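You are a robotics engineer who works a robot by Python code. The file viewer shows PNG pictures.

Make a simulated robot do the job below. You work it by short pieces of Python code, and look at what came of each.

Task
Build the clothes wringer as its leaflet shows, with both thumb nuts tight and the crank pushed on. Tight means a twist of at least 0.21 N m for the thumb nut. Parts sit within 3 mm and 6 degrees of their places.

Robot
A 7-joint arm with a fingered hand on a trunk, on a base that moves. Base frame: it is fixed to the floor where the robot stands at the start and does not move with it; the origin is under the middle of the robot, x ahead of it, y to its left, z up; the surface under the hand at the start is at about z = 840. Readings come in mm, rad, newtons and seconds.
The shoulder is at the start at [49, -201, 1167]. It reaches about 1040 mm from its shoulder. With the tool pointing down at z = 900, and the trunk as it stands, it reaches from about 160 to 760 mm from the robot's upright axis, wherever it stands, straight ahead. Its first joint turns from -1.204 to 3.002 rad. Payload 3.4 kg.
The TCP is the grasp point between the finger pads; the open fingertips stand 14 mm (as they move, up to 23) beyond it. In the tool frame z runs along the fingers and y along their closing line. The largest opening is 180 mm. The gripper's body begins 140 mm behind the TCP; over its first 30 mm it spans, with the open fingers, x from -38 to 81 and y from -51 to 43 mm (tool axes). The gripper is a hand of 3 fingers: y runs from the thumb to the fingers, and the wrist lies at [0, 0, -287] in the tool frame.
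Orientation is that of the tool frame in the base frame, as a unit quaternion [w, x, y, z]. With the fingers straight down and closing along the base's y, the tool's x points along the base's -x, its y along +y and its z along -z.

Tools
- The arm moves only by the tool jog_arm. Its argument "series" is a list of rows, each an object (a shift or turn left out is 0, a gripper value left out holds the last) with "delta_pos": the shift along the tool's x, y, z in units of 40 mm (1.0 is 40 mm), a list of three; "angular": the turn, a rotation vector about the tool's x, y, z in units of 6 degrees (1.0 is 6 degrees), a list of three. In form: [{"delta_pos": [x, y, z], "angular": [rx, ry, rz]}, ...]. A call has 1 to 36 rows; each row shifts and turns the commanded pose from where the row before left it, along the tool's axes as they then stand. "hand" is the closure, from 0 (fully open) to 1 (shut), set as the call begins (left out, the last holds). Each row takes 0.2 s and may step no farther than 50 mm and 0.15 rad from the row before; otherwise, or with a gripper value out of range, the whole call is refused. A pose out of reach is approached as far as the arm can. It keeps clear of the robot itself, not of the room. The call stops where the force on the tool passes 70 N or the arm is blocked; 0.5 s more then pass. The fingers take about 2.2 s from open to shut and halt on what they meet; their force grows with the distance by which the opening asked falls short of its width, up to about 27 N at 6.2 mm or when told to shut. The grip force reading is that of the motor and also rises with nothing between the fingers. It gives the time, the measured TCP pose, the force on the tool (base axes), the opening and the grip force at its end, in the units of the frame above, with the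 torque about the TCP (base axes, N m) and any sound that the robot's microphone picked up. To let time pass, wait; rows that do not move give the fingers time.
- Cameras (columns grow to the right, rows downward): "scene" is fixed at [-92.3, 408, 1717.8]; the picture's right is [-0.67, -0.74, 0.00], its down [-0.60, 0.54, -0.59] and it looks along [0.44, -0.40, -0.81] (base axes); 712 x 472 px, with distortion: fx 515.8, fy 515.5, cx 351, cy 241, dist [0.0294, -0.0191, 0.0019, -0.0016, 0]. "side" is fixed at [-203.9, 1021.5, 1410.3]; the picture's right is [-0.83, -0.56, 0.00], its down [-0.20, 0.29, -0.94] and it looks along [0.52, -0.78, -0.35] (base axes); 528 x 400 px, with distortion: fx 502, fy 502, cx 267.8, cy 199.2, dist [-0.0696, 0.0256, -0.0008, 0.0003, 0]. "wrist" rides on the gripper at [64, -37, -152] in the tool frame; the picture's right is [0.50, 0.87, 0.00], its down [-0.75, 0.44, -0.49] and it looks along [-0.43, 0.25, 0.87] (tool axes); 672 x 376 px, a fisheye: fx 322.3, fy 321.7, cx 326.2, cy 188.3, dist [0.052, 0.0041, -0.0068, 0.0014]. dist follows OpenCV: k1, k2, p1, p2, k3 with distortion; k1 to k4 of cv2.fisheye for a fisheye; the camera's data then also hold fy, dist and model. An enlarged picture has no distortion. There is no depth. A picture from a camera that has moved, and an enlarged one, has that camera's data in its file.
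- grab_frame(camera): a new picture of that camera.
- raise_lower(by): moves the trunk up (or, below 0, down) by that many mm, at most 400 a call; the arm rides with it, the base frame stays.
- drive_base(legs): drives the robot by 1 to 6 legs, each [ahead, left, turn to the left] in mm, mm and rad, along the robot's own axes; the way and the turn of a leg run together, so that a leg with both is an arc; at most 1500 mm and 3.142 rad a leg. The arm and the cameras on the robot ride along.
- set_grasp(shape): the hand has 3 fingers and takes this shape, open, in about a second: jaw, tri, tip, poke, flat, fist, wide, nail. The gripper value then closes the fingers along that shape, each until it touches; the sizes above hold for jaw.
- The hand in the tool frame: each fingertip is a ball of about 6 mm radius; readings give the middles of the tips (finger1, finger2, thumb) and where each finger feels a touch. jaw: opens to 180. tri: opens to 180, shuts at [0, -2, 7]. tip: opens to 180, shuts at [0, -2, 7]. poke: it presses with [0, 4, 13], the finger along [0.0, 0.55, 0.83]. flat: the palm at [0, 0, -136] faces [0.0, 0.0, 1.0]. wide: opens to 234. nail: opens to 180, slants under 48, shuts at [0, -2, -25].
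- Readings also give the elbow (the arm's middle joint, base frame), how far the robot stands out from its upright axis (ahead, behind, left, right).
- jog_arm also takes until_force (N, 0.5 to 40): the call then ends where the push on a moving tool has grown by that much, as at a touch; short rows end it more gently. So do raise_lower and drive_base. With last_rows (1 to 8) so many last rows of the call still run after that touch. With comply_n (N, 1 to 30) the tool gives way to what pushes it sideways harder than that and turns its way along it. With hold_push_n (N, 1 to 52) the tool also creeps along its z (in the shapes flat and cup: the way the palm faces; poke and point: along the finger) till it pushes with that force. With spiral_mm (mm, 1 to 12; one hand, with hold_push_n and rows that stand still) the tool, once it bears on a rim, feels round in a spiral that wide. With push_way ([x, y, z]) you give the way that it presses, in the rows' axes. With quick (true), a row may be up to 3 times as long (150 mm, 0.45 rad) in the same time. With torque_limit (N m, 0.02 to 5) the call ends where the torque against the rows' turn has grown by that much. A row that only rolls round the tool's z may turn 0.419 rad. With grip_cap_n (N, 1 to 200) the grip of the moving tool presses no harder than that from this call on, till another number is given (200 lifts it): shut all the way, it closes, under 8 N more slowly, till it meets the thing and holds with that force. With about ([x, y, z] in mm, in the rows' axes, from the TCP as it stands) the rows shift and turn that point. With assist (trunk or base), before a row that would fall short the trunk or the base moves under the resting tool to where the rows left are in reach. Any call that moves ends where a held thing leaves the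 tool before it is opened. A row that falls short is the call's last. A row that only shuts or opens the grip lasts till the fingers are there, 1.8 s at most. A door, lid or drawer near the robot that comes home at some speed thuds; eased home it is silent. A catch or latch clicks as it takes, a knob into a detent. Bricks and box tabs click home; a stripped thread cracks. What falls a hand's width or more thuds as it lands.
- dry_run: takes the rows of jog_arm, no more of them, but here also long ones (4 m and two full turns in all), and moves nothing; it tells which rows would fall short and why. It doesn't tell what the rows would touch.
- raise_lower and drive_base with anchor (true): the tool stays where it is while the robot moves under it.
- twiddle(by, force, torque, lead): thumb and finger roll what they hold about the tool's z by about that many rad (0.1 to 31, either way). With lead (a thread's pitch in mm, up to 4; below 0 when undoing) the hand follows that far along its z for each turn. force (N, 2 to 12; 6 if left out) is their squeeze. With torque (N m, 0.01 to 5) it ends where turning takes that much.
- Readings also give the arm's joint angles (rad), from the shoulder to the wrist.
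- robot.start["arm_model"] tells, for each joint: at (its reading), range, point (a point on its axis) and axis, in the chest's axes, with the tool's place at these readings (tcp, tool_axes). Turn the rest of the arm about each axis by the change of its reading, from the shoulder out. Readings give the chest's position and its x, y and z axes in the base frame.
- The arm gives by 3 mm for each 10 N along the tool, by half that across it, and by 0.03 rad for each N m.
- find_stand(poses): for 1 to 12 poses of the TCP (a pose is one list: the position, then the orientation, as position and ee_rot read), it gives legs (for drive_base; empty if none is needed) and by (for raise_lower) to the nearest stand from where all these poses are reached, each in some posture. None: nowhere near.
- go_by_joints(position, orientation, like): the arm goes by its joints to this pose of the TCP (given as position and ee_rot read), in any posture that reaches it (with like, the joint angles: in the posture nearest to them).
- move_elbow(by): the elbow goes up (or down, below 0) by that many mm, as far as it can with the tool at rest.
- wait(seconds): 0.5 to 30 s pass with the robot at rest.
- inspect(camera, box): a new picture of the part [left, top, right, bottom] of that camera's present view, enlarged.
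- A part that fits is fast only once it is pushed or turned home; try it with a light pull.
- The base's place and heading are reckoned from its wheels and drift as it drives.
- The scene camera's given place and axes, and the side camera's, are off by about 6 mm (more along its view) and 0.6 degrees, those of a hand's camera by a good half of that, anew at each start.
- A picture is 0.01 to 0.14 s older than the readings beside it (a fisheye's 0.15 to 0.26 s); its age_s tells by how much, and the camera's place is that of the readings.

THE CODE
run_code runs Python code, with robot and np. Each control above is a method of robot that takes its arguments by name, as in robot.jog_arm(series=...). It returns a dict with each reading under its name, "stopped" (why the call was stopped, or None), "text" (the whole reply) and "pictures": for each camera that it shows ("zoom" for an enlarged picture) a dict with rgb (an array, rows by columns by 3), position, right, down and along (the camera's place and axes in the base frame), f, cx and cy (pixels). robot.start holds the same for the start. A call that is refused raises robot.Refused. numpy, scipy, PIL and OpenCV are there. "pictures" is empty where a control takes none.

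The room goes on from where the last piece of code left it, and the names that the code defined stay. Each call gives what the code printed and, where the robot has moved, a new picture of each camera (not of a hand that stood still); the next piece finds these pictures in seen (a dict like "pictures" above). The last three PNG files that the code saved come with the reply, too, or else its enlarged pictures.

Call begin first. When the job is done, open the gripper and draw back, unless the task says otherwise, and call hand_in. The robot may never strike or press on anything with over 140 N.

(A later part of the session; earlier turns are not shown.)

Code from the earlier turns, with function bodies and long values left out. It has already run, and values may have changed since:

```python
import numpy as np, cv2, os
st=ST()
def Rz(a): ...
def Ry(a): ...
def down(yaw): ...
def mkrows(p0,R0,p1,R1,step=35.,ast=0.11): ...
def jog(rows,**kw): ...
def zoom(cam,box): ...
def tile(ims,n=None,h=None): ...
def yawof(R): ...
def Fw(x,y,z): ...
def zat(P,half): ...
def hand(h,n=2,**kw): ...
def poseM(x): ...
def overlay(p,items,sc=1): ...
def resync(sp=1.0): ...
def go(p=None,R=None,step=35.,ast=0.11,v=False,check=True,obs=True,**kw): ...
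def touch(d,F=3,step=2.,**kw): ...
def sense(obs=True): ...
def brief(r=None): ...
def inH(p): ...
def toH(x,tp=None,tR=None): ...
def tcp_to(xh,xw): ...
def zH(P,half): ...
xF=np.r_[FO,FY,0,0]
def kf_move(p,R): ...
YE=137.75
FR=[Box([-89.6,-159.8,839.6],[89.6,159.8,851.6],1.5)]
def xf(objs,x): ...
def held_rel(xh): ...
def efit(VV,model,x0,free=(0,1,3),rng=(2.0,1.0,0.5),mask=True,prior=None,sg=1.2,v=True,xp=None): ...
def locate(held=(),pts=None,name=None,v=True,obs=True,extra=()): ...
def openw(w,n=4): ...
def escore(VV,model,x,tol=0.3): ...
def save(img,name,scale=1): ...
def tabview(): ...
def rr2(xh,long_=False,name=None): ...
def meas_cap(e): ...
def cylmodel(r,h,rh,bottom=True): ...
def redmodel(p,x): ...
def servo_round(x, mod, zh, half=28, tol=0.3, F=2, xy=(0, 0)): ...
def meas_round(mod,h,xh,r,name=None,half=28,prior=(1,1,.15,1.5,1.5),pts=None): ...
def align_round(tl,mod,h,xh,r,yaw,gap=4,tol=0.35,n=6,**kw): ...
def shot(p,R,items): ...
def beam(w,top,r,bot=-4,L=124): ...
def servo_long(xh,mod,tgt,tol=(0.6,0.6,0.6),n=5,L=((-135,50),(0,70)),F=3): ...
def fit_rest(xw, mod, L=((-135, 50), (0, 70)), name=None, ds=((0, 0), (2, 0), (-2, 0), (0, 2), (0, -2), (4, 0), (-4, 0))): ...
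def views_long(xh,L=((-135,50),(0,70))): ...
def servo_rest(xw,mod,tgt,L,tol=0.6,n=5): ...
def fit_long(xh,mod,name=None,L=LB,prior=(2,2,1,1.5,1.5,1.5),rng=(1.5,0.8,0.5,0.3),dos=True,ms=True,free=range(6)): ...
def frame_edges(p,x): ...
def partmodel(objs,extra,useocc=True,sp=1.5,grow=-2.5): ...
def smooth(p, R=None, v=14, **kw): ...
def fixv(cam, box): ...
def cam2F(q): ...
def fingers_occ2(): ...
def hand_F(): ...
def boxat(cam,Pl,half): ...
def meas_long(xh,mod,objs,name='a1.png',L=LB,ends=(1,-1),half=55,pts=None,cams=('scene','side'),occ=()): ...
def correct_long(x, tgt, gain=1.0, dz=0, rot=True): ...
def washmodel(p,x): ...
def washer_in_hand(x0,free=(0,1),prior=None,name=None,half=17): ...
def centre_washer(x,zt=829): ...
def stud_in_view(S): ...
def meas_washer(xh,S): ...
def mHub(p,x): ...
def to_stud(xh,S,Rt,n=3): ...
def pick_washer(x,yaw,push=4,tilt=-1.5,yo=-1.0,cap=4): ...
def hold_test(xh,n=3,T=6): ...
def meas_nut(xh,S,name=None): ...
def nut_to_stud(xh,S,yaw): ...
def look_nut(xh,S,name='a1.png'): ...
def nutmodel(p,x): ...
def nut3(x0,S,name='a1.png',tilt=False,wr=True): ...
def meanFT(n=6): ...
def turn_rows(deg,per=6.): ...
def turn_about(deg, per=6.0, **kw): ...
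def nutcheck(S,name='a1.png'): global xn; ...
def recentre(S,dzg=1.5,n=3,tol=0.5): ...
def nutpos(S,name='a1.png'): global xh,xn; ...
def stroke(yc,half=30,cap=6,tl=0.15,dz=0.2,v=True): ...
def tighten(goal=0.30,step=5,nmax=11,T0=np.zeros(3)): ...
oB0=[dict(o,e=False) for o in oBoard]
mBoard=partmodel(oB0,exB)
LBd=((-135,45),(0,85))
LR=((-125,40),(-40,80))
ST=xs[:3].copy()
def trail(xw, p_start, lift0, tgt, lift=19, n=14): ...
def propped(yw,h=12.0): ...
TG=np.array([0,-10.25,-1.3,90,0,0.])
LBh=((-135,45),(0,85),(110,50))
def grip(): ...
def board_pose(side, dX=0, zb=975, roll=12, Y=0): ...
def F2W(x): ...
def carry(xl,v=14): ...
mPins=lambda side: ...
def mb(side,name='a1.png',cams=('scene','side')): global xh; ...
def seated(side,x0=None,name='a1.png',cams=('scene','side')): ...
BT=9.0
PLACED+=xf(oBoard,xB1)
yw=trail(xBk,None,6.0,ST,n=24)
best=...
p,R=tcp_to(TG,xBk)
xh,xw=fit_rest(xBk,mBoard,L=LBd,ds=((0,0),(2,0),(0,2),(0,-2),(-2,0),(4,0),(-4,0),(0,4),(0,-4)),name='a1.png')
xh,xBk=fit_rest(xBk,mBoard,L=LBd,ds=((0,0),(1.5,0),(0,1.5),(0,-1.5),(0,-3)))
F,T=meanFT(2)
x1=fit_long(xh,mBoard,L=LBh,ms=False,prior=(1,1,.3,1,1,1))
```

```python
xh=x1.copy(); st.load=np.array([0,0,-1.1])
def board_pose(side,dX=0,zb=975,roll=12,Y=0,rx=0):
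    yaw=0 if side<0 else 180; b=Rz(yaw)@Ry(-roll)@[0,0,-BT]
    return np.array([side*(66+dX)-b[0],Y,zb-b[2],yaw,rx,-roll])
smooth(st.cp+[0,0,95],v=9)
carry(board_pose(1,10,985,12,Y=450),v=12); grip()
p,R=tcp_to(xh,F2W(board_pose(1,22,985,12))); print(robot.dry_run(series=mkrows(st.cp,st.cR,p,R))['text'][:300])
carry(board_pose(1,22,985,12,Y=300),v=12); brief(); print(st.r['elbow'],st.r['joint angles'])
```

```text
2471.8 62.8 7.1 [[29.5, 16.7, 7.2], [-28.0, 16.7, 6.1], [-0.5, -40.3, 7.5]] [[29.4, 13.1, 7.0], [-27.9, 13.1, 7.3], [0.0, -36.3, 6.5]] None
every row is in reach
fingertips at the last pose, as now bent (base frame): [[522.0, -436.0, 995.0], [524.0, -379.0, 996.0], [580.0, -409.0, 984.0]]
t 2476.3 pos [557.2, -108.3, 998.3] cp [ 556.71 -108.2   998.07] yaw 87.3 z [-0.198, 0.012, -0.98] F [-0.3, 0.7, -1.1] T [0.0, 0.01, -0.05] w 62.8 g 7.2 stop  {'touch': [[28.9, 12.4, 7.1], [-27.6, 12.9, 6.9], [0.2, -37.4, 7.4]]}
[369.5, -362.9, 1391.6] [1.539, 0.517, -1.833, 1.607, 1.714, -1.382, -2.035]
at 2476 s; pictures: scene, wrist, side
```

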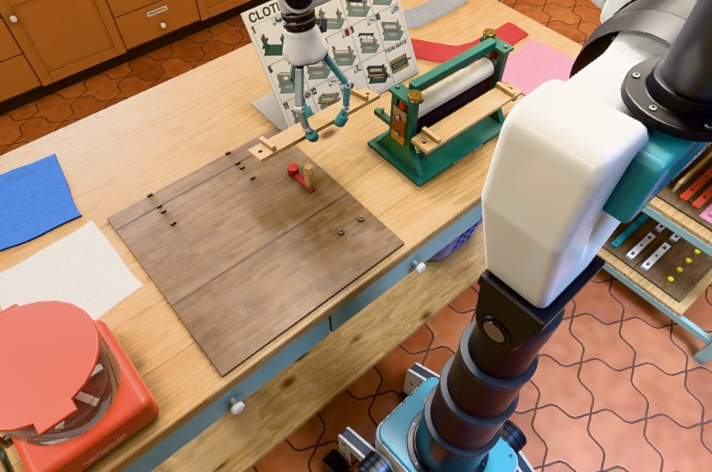

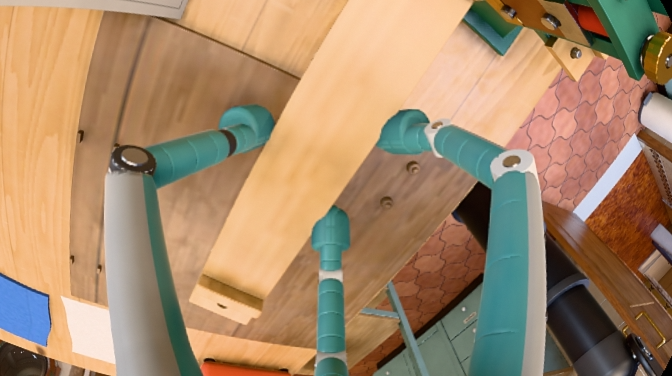

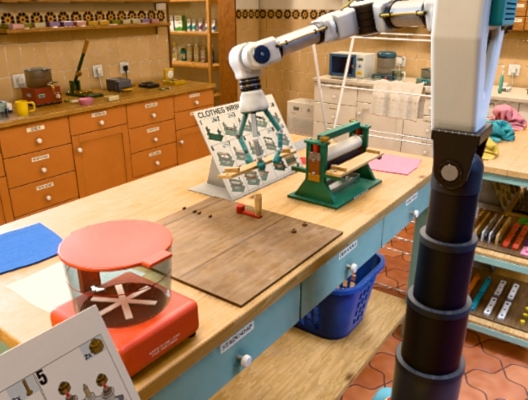

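```python
carry(board_pose(1,22,985,12,Y=150),v=10); brief()
carry(board_pose(1,22,985,12,Y=0),v=10); brief(); print(st.r['elbow'],st.r['joint angles'])
carry(board_pose(1,6,972,12),v=4); grip()
xh=fit_long(xh,mBoard,L=LBh,ms=False,prior=(.7,1,.3,1,1,1))
locate(xf(oB0,xh),pts=[(Fw(0,YE,1010),55),(Fw(0,40,975),120),(Fw(20,-90,975),70),(Fw(30,YE,940),60)],name='a2.png')
x0=held_rel(xh); print(x0, board_pose(1,6,972,12))
FV=[fixv(c,boxat(c,[66,k*YE,970],55)) for c in('scene','side') for k in(1,-1)]
for q in FV: q['occ']=xf(fingers_occ2(),hand_F())+FR+PLACED
save(tile([overlay(q,[(mBoard,x0),(mPins(1),np.zeros(6))]) for q in FV],2,620),'a1.png')
```

```text
t 2481.3 pos [546.9, -257.1, 997.8] cp [ 546.98 -257.23  997.68] yaw 87.3 z [-0.198, 0.012, -0.98] F [-0.1, -0.7, -0.6] T [0.04, -0.02, 0.0] w 62.8 g 7.1 stop  {'touch': [[28.6, 13.4, 6.5], [-28.2, 13.1, 6.9], [-0.2, -37.4, 7.0]]}
t 2486.3 pos [540.8, -407.0, 995.4] cp [ 540.54 -407.11  995.8 ] yaw 87.3 z [-0.198, 0.012, -0.98] F [1.2, 0.1, -0.1] T [-0.01, 0.01, -0.03] w 62.8 g 6.9 stop  {'touch': [[28.5, 12.7, 7.1], [-28.1, 12.4, 7.4], [0.2, -37.2, 6.7]]}
[257.6, -501.6, 1402.2] [1.571, 0.983, -1.883, 1.559, 1.689, -1.422, -2.545]
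2488.7 62.8 7.3 [[29.5, 16.7, 7.2], [-28.0, 16.7, 6.1], [-0.5, -40.3, 7.5]] [[29.2, 13.5, 7.1], [-28.4, 12.4, 6.3], [0.1, -37.5, 6.7]] None
fit [  0.5  -12.13  -0.92  89.48   0.24  -0.56] score 4.12 in 0.96
fit [-0.18  0.13 -0.44  0.06  0.11 -0.02] n 979 med 0.21 in 0.59
[ 73.75  -0.3  981.54 180.23   0.19 -12.06] [ 73.87   0.   980.8  180.     0.   -12.  ]
at 2489 s; pictures: scene, wrist, side, a2.png, a1.png
```

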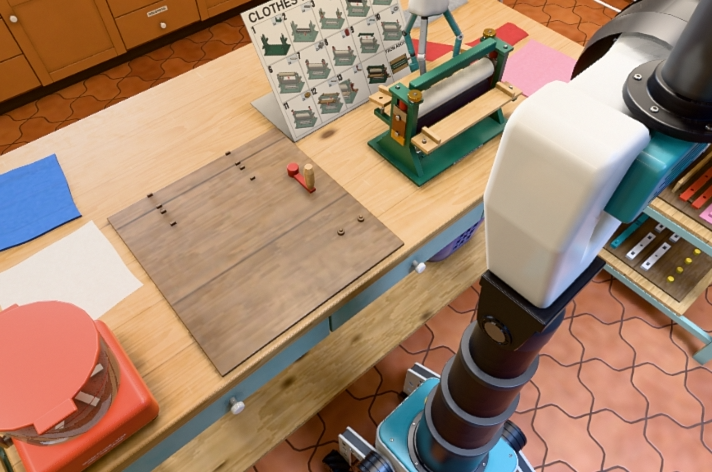

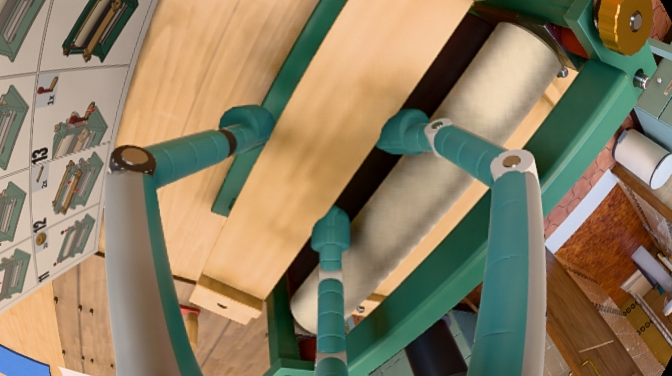

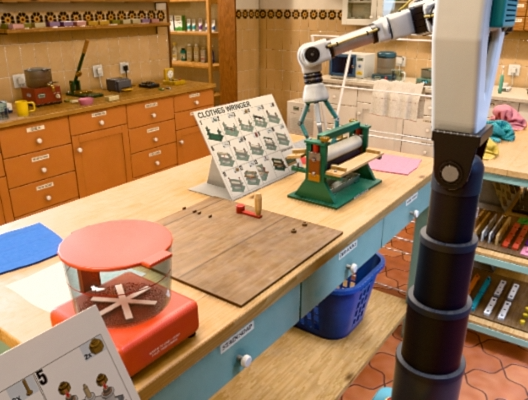

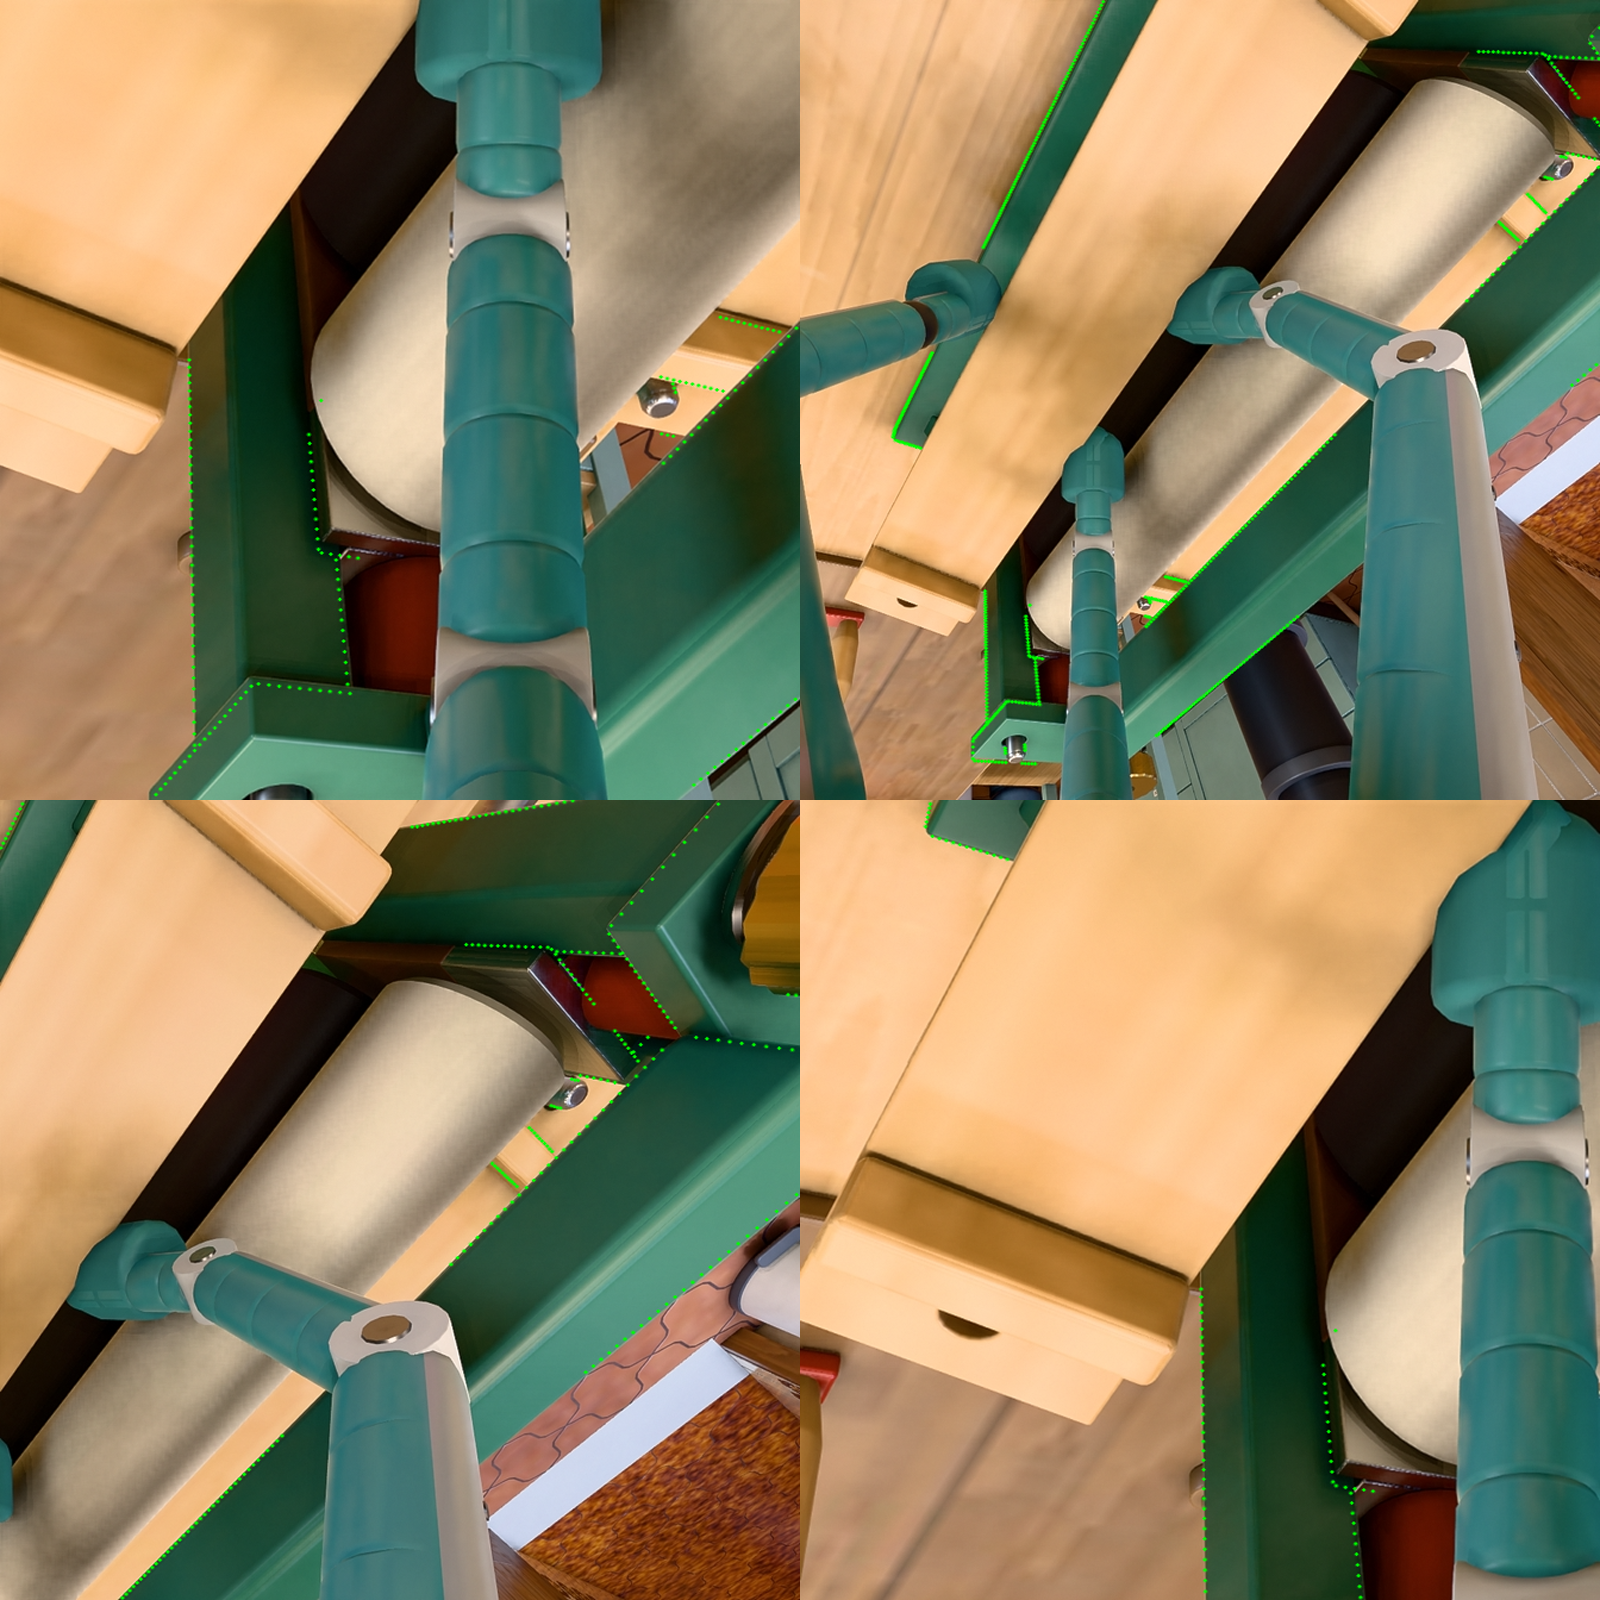

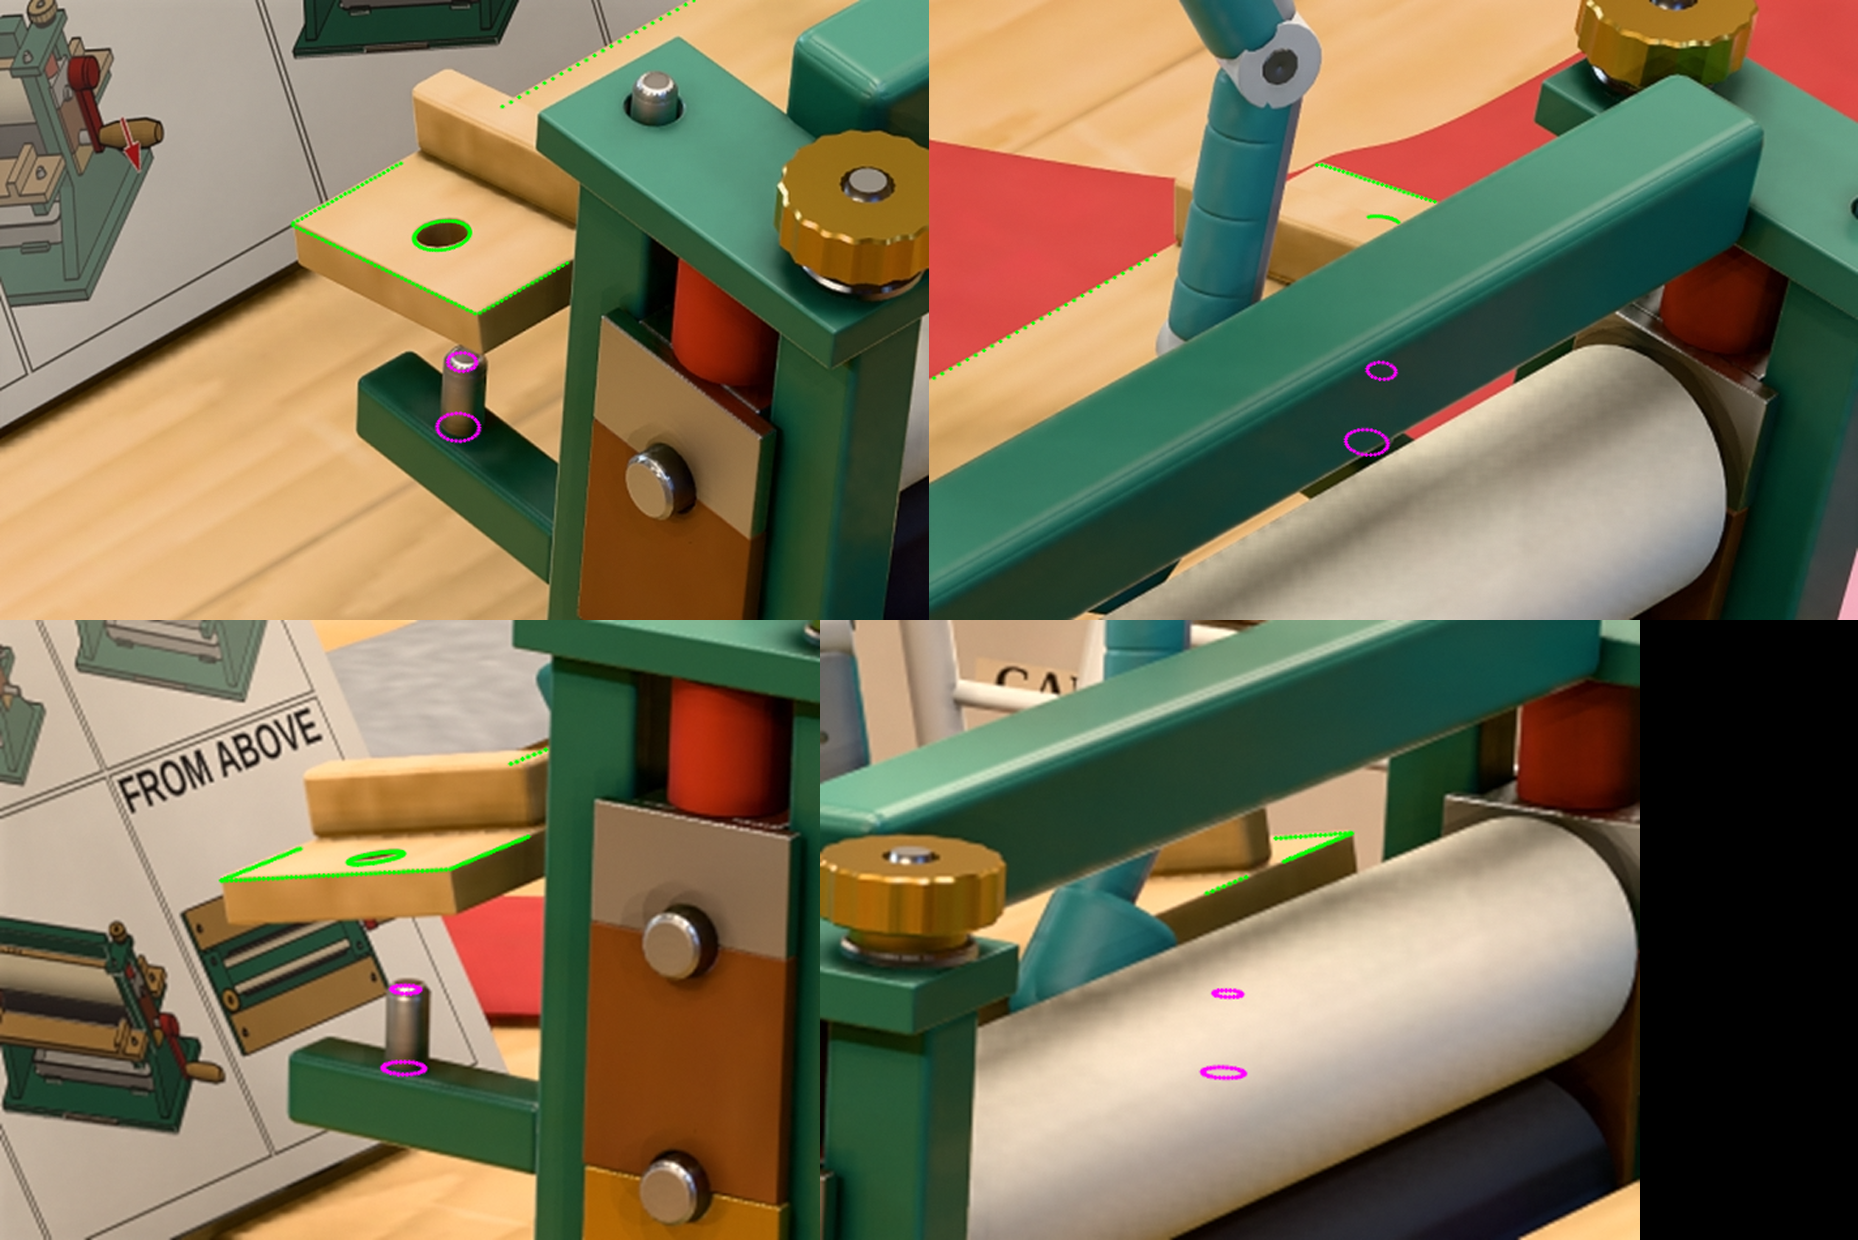

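```python
def mb2(name='a1.png'):
    global xh
    xh=fit_long(xh,mBoard,L=LBh,ms=False,prior=(.5,1,.2,1,1,1),rng=(1.2,0.6,0.3))
    locate(xf(oB0,xh),pts=[(Fw(0,YE,1010),55),(Fw(0,40,975),120),(Fw(20,-90,975),70),(Fw(30,YE,940),60)],v=False)
    x0=held_rel(xh); FV=[fixv(c,boxat(c,[66,k*YE*0.95,x0[2]],42)) for c in('scene','side') for k in(1,-1)]
    for q in FV: q['occ']=xf(fingers_occ2(),hand_F())+FR+PLACED
    x=efit(FV,mBoard,x0,free=range(6),rng=(1.2,0.8,0.5),mask=False,prior=[.7,.7,.7,.2,.2,.5],v=False); print('wrist',x0,'\nfixed',x,st.q)
    for y in(x0,x):
        t,R=poseM(y); H=[t+R@[0,-k*YE,-BT]-[65.7,k*YE,958] for k in(1,-1)]; print('mouths rel pin tops: L',H[0],'R',H[1])
    save(tile([overlay(q,[(mBoard,x),(mPins(1),np.zeros(6))]) for q in FV]+[zH([0,20,0],70)['rgb']],3,600),name)
    return x,H
p,R=correct_long(x0,board_pose(1,-0.5,961.5,12)); smooth(p,R,v=2.5); grip()
x,H=mb2()
```

```text
2491.7 62.8 7.1 [[29.5, 16.7, 7.2], [-28.0, 16.7, 6.1], [-0.5, -40.3, 7.5]] [[28.9, 12.2, 7.6], [-28.2, 13.1, 6.5], [0.3, -37.6, 7.7]] None
fit [  0.5  -12.14  -0.9   89.49   0.25  -0.55] score 4.16 in 0.97
wrist [ 67.89   0.51 970.92 179.72  -0.28 -11.88] 
fixed [ 68.15   0.22 970.54 179.62  -0.25 -11.41] 0.924119241192412
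mouths rel pin tops: L [1.   0.56 4.8 ] R [-0.33  0.57  3.43]
mouths rel pin tops: L [1.58 0.26 4.33] R [-0.23  0.27  3.11]
at 2492 s; pictures: scene, wrist, side, a1.png
```

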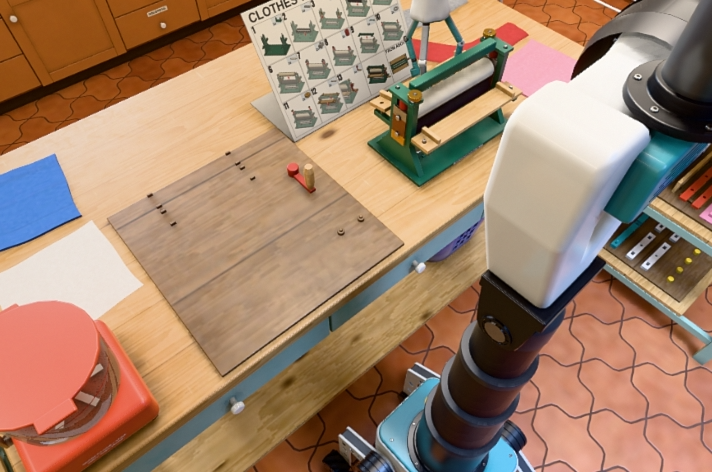

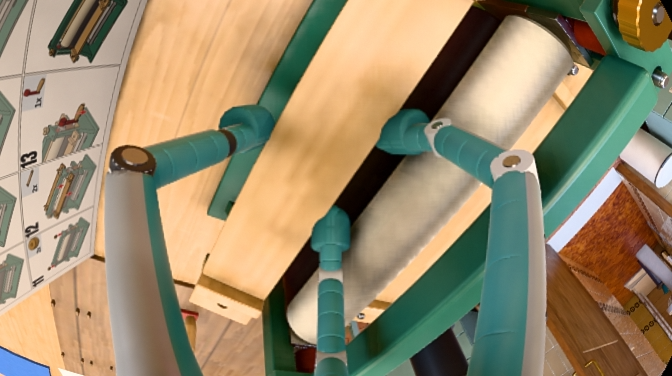

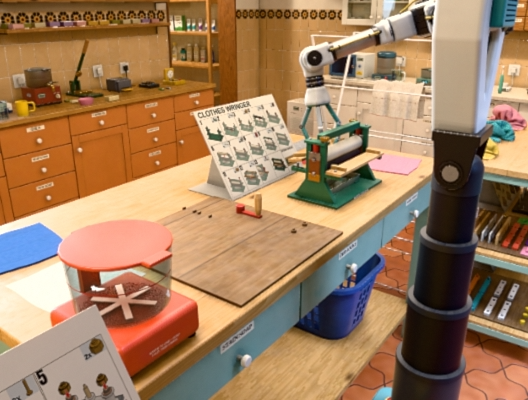

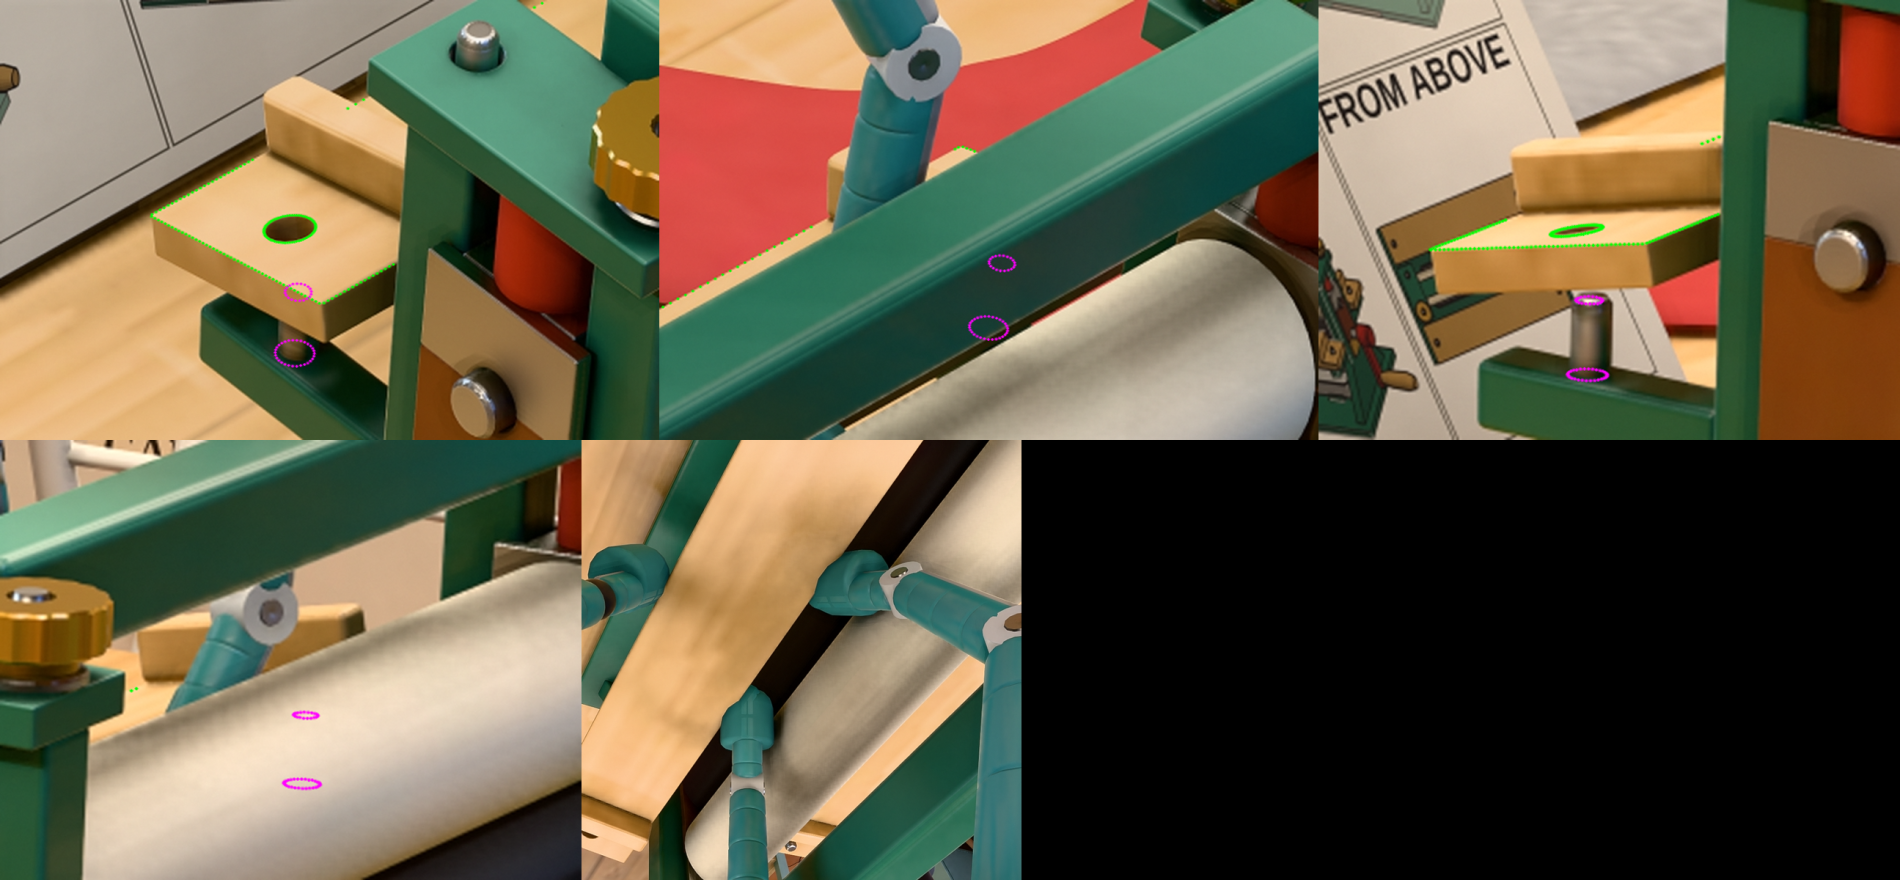

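```python
for it in range(5):
    tg=board_pose(1,-0.8,961.2,12); tg[5]=x[5]
    p,R=correct_long(x,tg,gain=0.8); smooth(p,R,v=1.5)
    x,H=mb2()
    ok=max(abs(H[0][0]+0.4),abs(H[1][0]+0.4),abs(H[0][1]))<0.7
    if ok: break
if ok:
    r=touch([0,0,-(H[0][2]+H[1][2])/2-5.0],2.4,0.8); brief(); print(meanFT(2)); grip()
    x,H=mb2()
```

```text
fit [  0.46 -12.15  -0.88  89.48   0.25  -0.55] score 4.16 in 0.97
wrist [ 66.64  -0.28 971.48 180.2    0.22 -11.97] 
fixed [ 66.85  -0.69 970.85 180.04   0.23 -11.51] 0.9201101928374655
mouths rel pin tops: L [-1.4  -0.33  4.13] R [-0.44 -0.32  5.21]
mouths rel pin tops: L [-0.73 -0.73  3.48] R [-0.55 -0.73  4.59]
fit [  0.43 -12.15  -0.86  89.48   0.25  -0.54] score 4.16 in 0.97
wrist [ 67.02   0.5  970.45 180.16   0.19 -11.93] 
fixed [ 66.95   0.42 970.11 180.07   0.19 -11.51] 0.9234972677595629
mouths rel pin tops: L [-0.93  0.46  3.18] R [-0.15  0.47  4.12]
mouths rel pin tops: L [-0.72  0.39  2.83] R [-0.37  0.39  3.76]
t 2497.5 pos [515.7, -407.0, 966.4] cp [ 516.78 -405.61  964.81] yaw 87.8 z [-0.197, 0.009, -0.98] F [0.6, 0.1, -0.8] T [-0.04, -0.01, 0.02] w 63.2 g 7.0 stop  {'touch': [[29.0, 13.8, 6.8], [-27.7, 11.3, 7.6], [-0.2, -36.8, 7.4]]}
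(array([ 0.85, -0.91, -0.46]), array([ 0.01,  0.  , -0.04]))
2498.5 63.2 6.9 [[29.5, 16.7, 7.2], [-29.5, 15.9, 6.0], [-0.5, -40.3, 7.5]] [[29.3, 13.1, 7.3], [-28.0, 12.2, 7.3], [0.3, -37.5, 6.9]] [0.9, -1.2, -0.38]
fit [  0.42 -12.51  -0.84  89.4    0.16  -0.48] score 4.15 in 0.97
wrist [ 67.13  -0.22 962.7  180.02   0.12 -11.87] 
fixed [ 67.3   -0.37 962.65 179.92   0.09 -11.42] 0.9077809798270894
mouths rel pin tops: L [-0.47 -0.23 -4.39] R [-0.38 -0.23 -3.82]
mouths rel pin tops: L [-0.   -0.38 -4.39] R [-0.37 -0.38 -3.95]
at 2499 s; pictures: scene, wrist, side, a1.png
```

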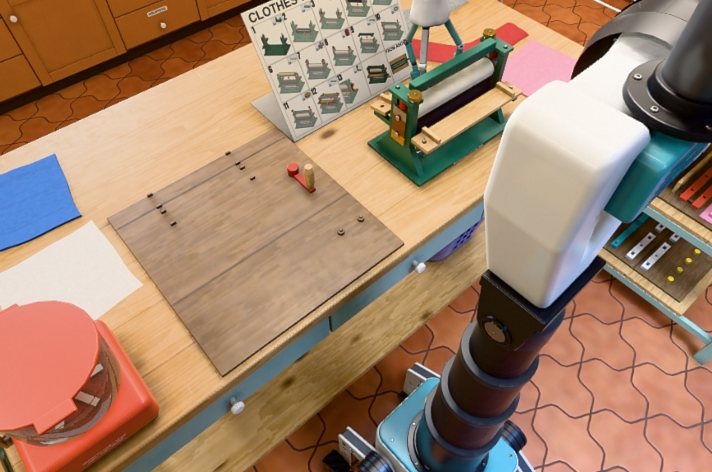

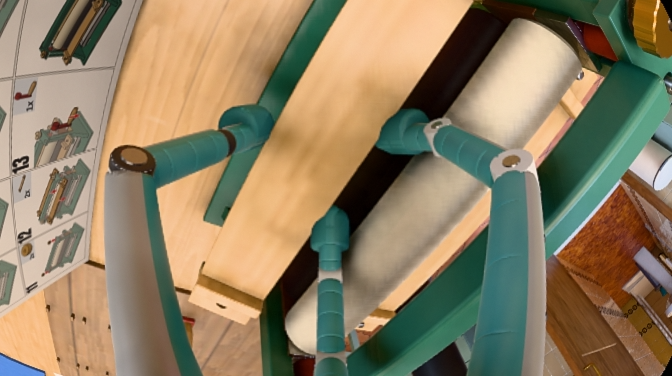

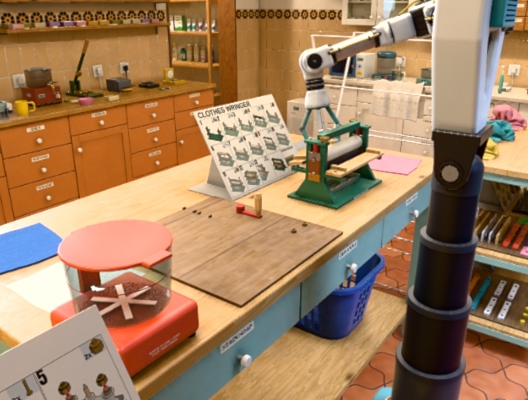

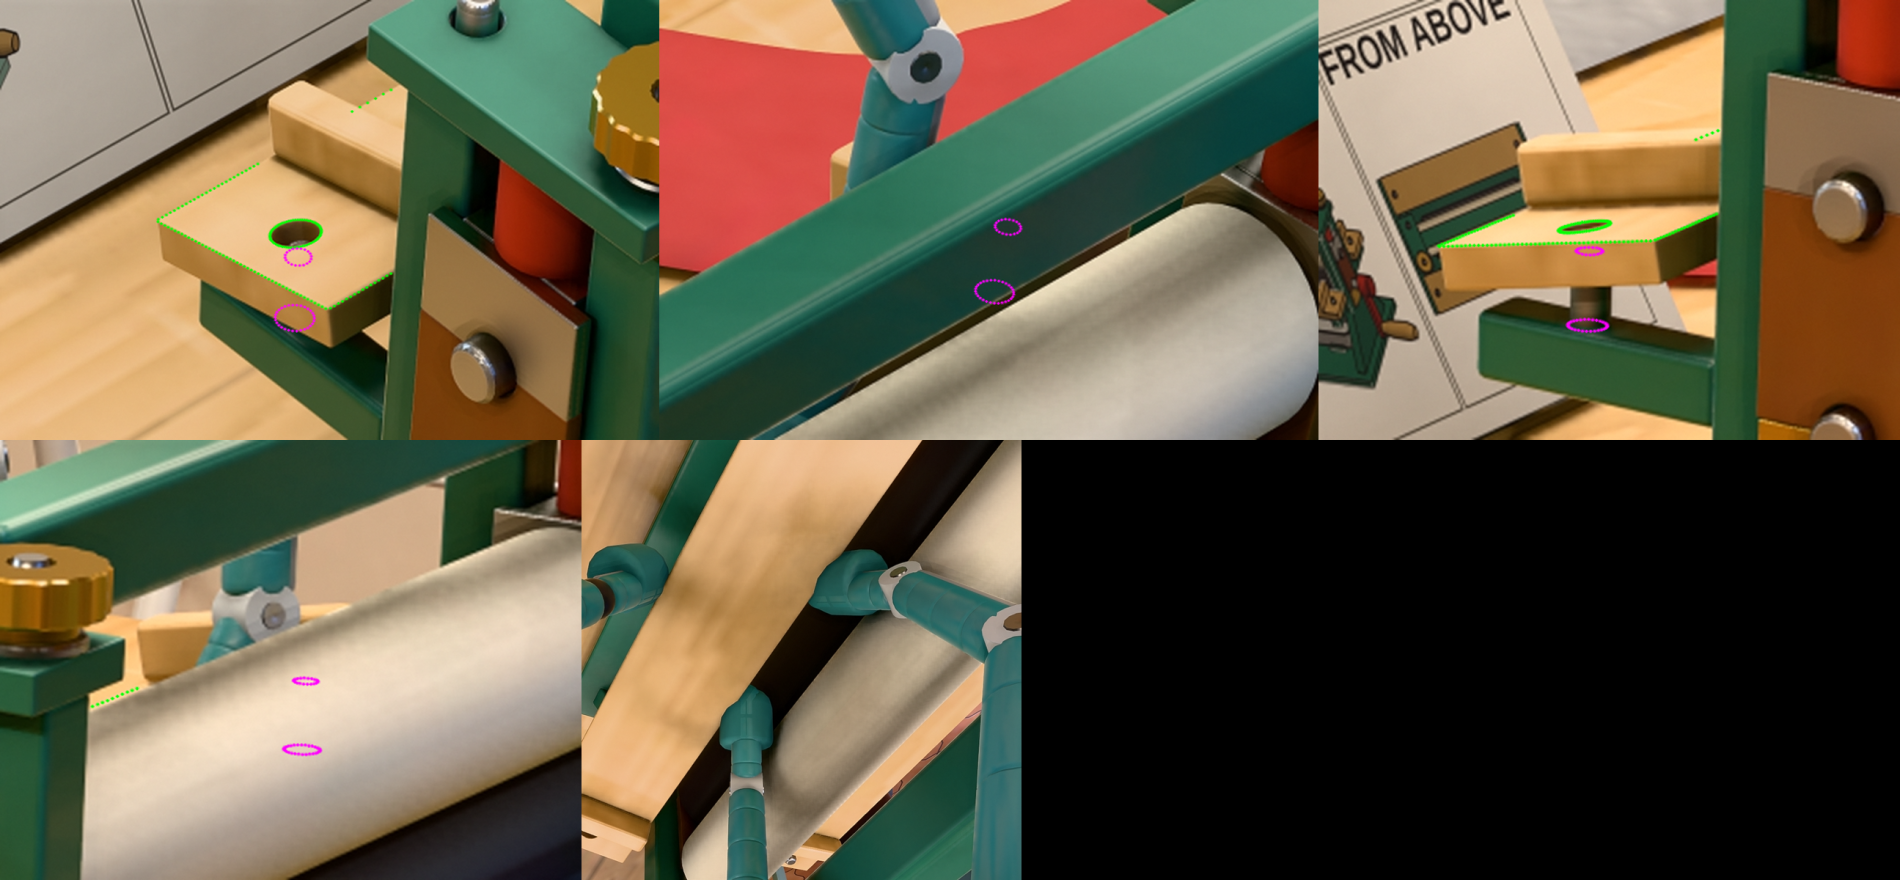

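```python
tg=board_pose(1,-0.8,949.8,9); p,R=correct_long(x,tg)
r=jog(mkrows(st.cp,st.cR,p,R,step=0.8,ast=0.01),until_force=3)
if r['stopped']: resync()
else: kf_move(p,R)
brief(); print(meanFT(2)); grip()
openw(72,4); brief(); st.load=np.zeros(3); print(meanFT(1)); grip()
r=touch(-st.cR[:,2]*25+[1,0,0],3,3); assert not r['stopped'],r['text']
r=touch([15,0,45],3,6); assert not r['stopped'],r['text']
go([st.cp[0],st.cp[1],1115],step=20); go([520,-480,1115],down(30),step=20)
sense(); locate(pts=[(Fw(0,-YE,1010),60),(Fw(40,-40,960),130)])
x0=toH(F2W(np.array([66,0,952.3,0,0,0.]))); VV=[inH(zat(Fw(66,-YE,952),35)),inH(zat(Fw(66,YE,952),45))]
for q in VV: q['occ']=fingers_occ2()+xf(FR+PLACED,toH(xF))
x1=efit(VV,mBoard,x0,free=range(6),rng=(1.5,0.8,0.5),mask=False,prior=[2,2,2,1,1,1]); print(held_rel(x1))
save(tile([overlay(q,[(mBoard,x1)]) for q in VV],2,700),'a2.png')
xB2=seated(1,np.array([66,0,952.3,0,0,0.]))
```

```text
t 2500.6 pos [515.5, -405.3, 961.2] cp [ 515.73 -405.84  960.4 ] yaw 87.6 z [-0.156, 0.016, -0.988] F [1.2, -2.9, 0.0] T [0.01, -0.03, -0.02] w 63.0 g 6.4 stop  {'touch': [[28.7, 12.1, 6.7], [-28.0, 12.4, 7.0], [0.4, -37.9, 7.1]]}
(array([ 1.34, -2.89,  0.58]), array([-0.04, -0.03, -0.04]))
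2501.6 63.0 6.9 [[29.5, 16.7, 7.2], [-28.2, 15.5, 6.4], [-0.5, -40.3, 7.5]] [[28.7, 12.6, 6.8], [-27.3, 12.9, 6.9], [-0.3, -38.0, 7.4]] [1.27, -3.01, 0.55]
t 2503.4 pos [515.8, -402.9, 962.2] cp [ 515.73 -405.84  960.4 ] yaw 87.6 z [-0.156, 0.016, -0.988] F [1.08, -0.58, -0.02] T [0.01, 0.01, -0.03] w 68.2 g 0.0 stop  {'touch': [None, [-51.8, 35.8, -19.5], [-0.3, -37.9, 8.4]]}
(array([ 1.41,  0.07, -0.19]), array([ 0.  , -0.01, -0.06]))
2503.9 68.2 0.0 [[33.3, 20.2, 7.2], [-32.1, 18.7, 7.2], [-0.4, -43.5, 6.5]] [None, [-51.8, 36.1, -21.0], [0.5, -38.2, 7.6]] [1.41, 0.07, -0.19]
fit [-0.13 -0.52 -0.15 -0.07  0.01  0.03] n 1135 med 0.23 in 0.52
fit [  42.77   60.4  -163.41  -33.15    0.3     0.16] n 295 med 0.11 in 0.83
[ 65.11   1.04 951.5    0.15   0.29   0.4 ]
fit [ 64.93  -0.49 952.81  -0.29  -0.21  -0.21] n 301 med 0.04 in 0.97
at 2514 s; pictures: scene, wrist, side, a2.png, a1.png
```

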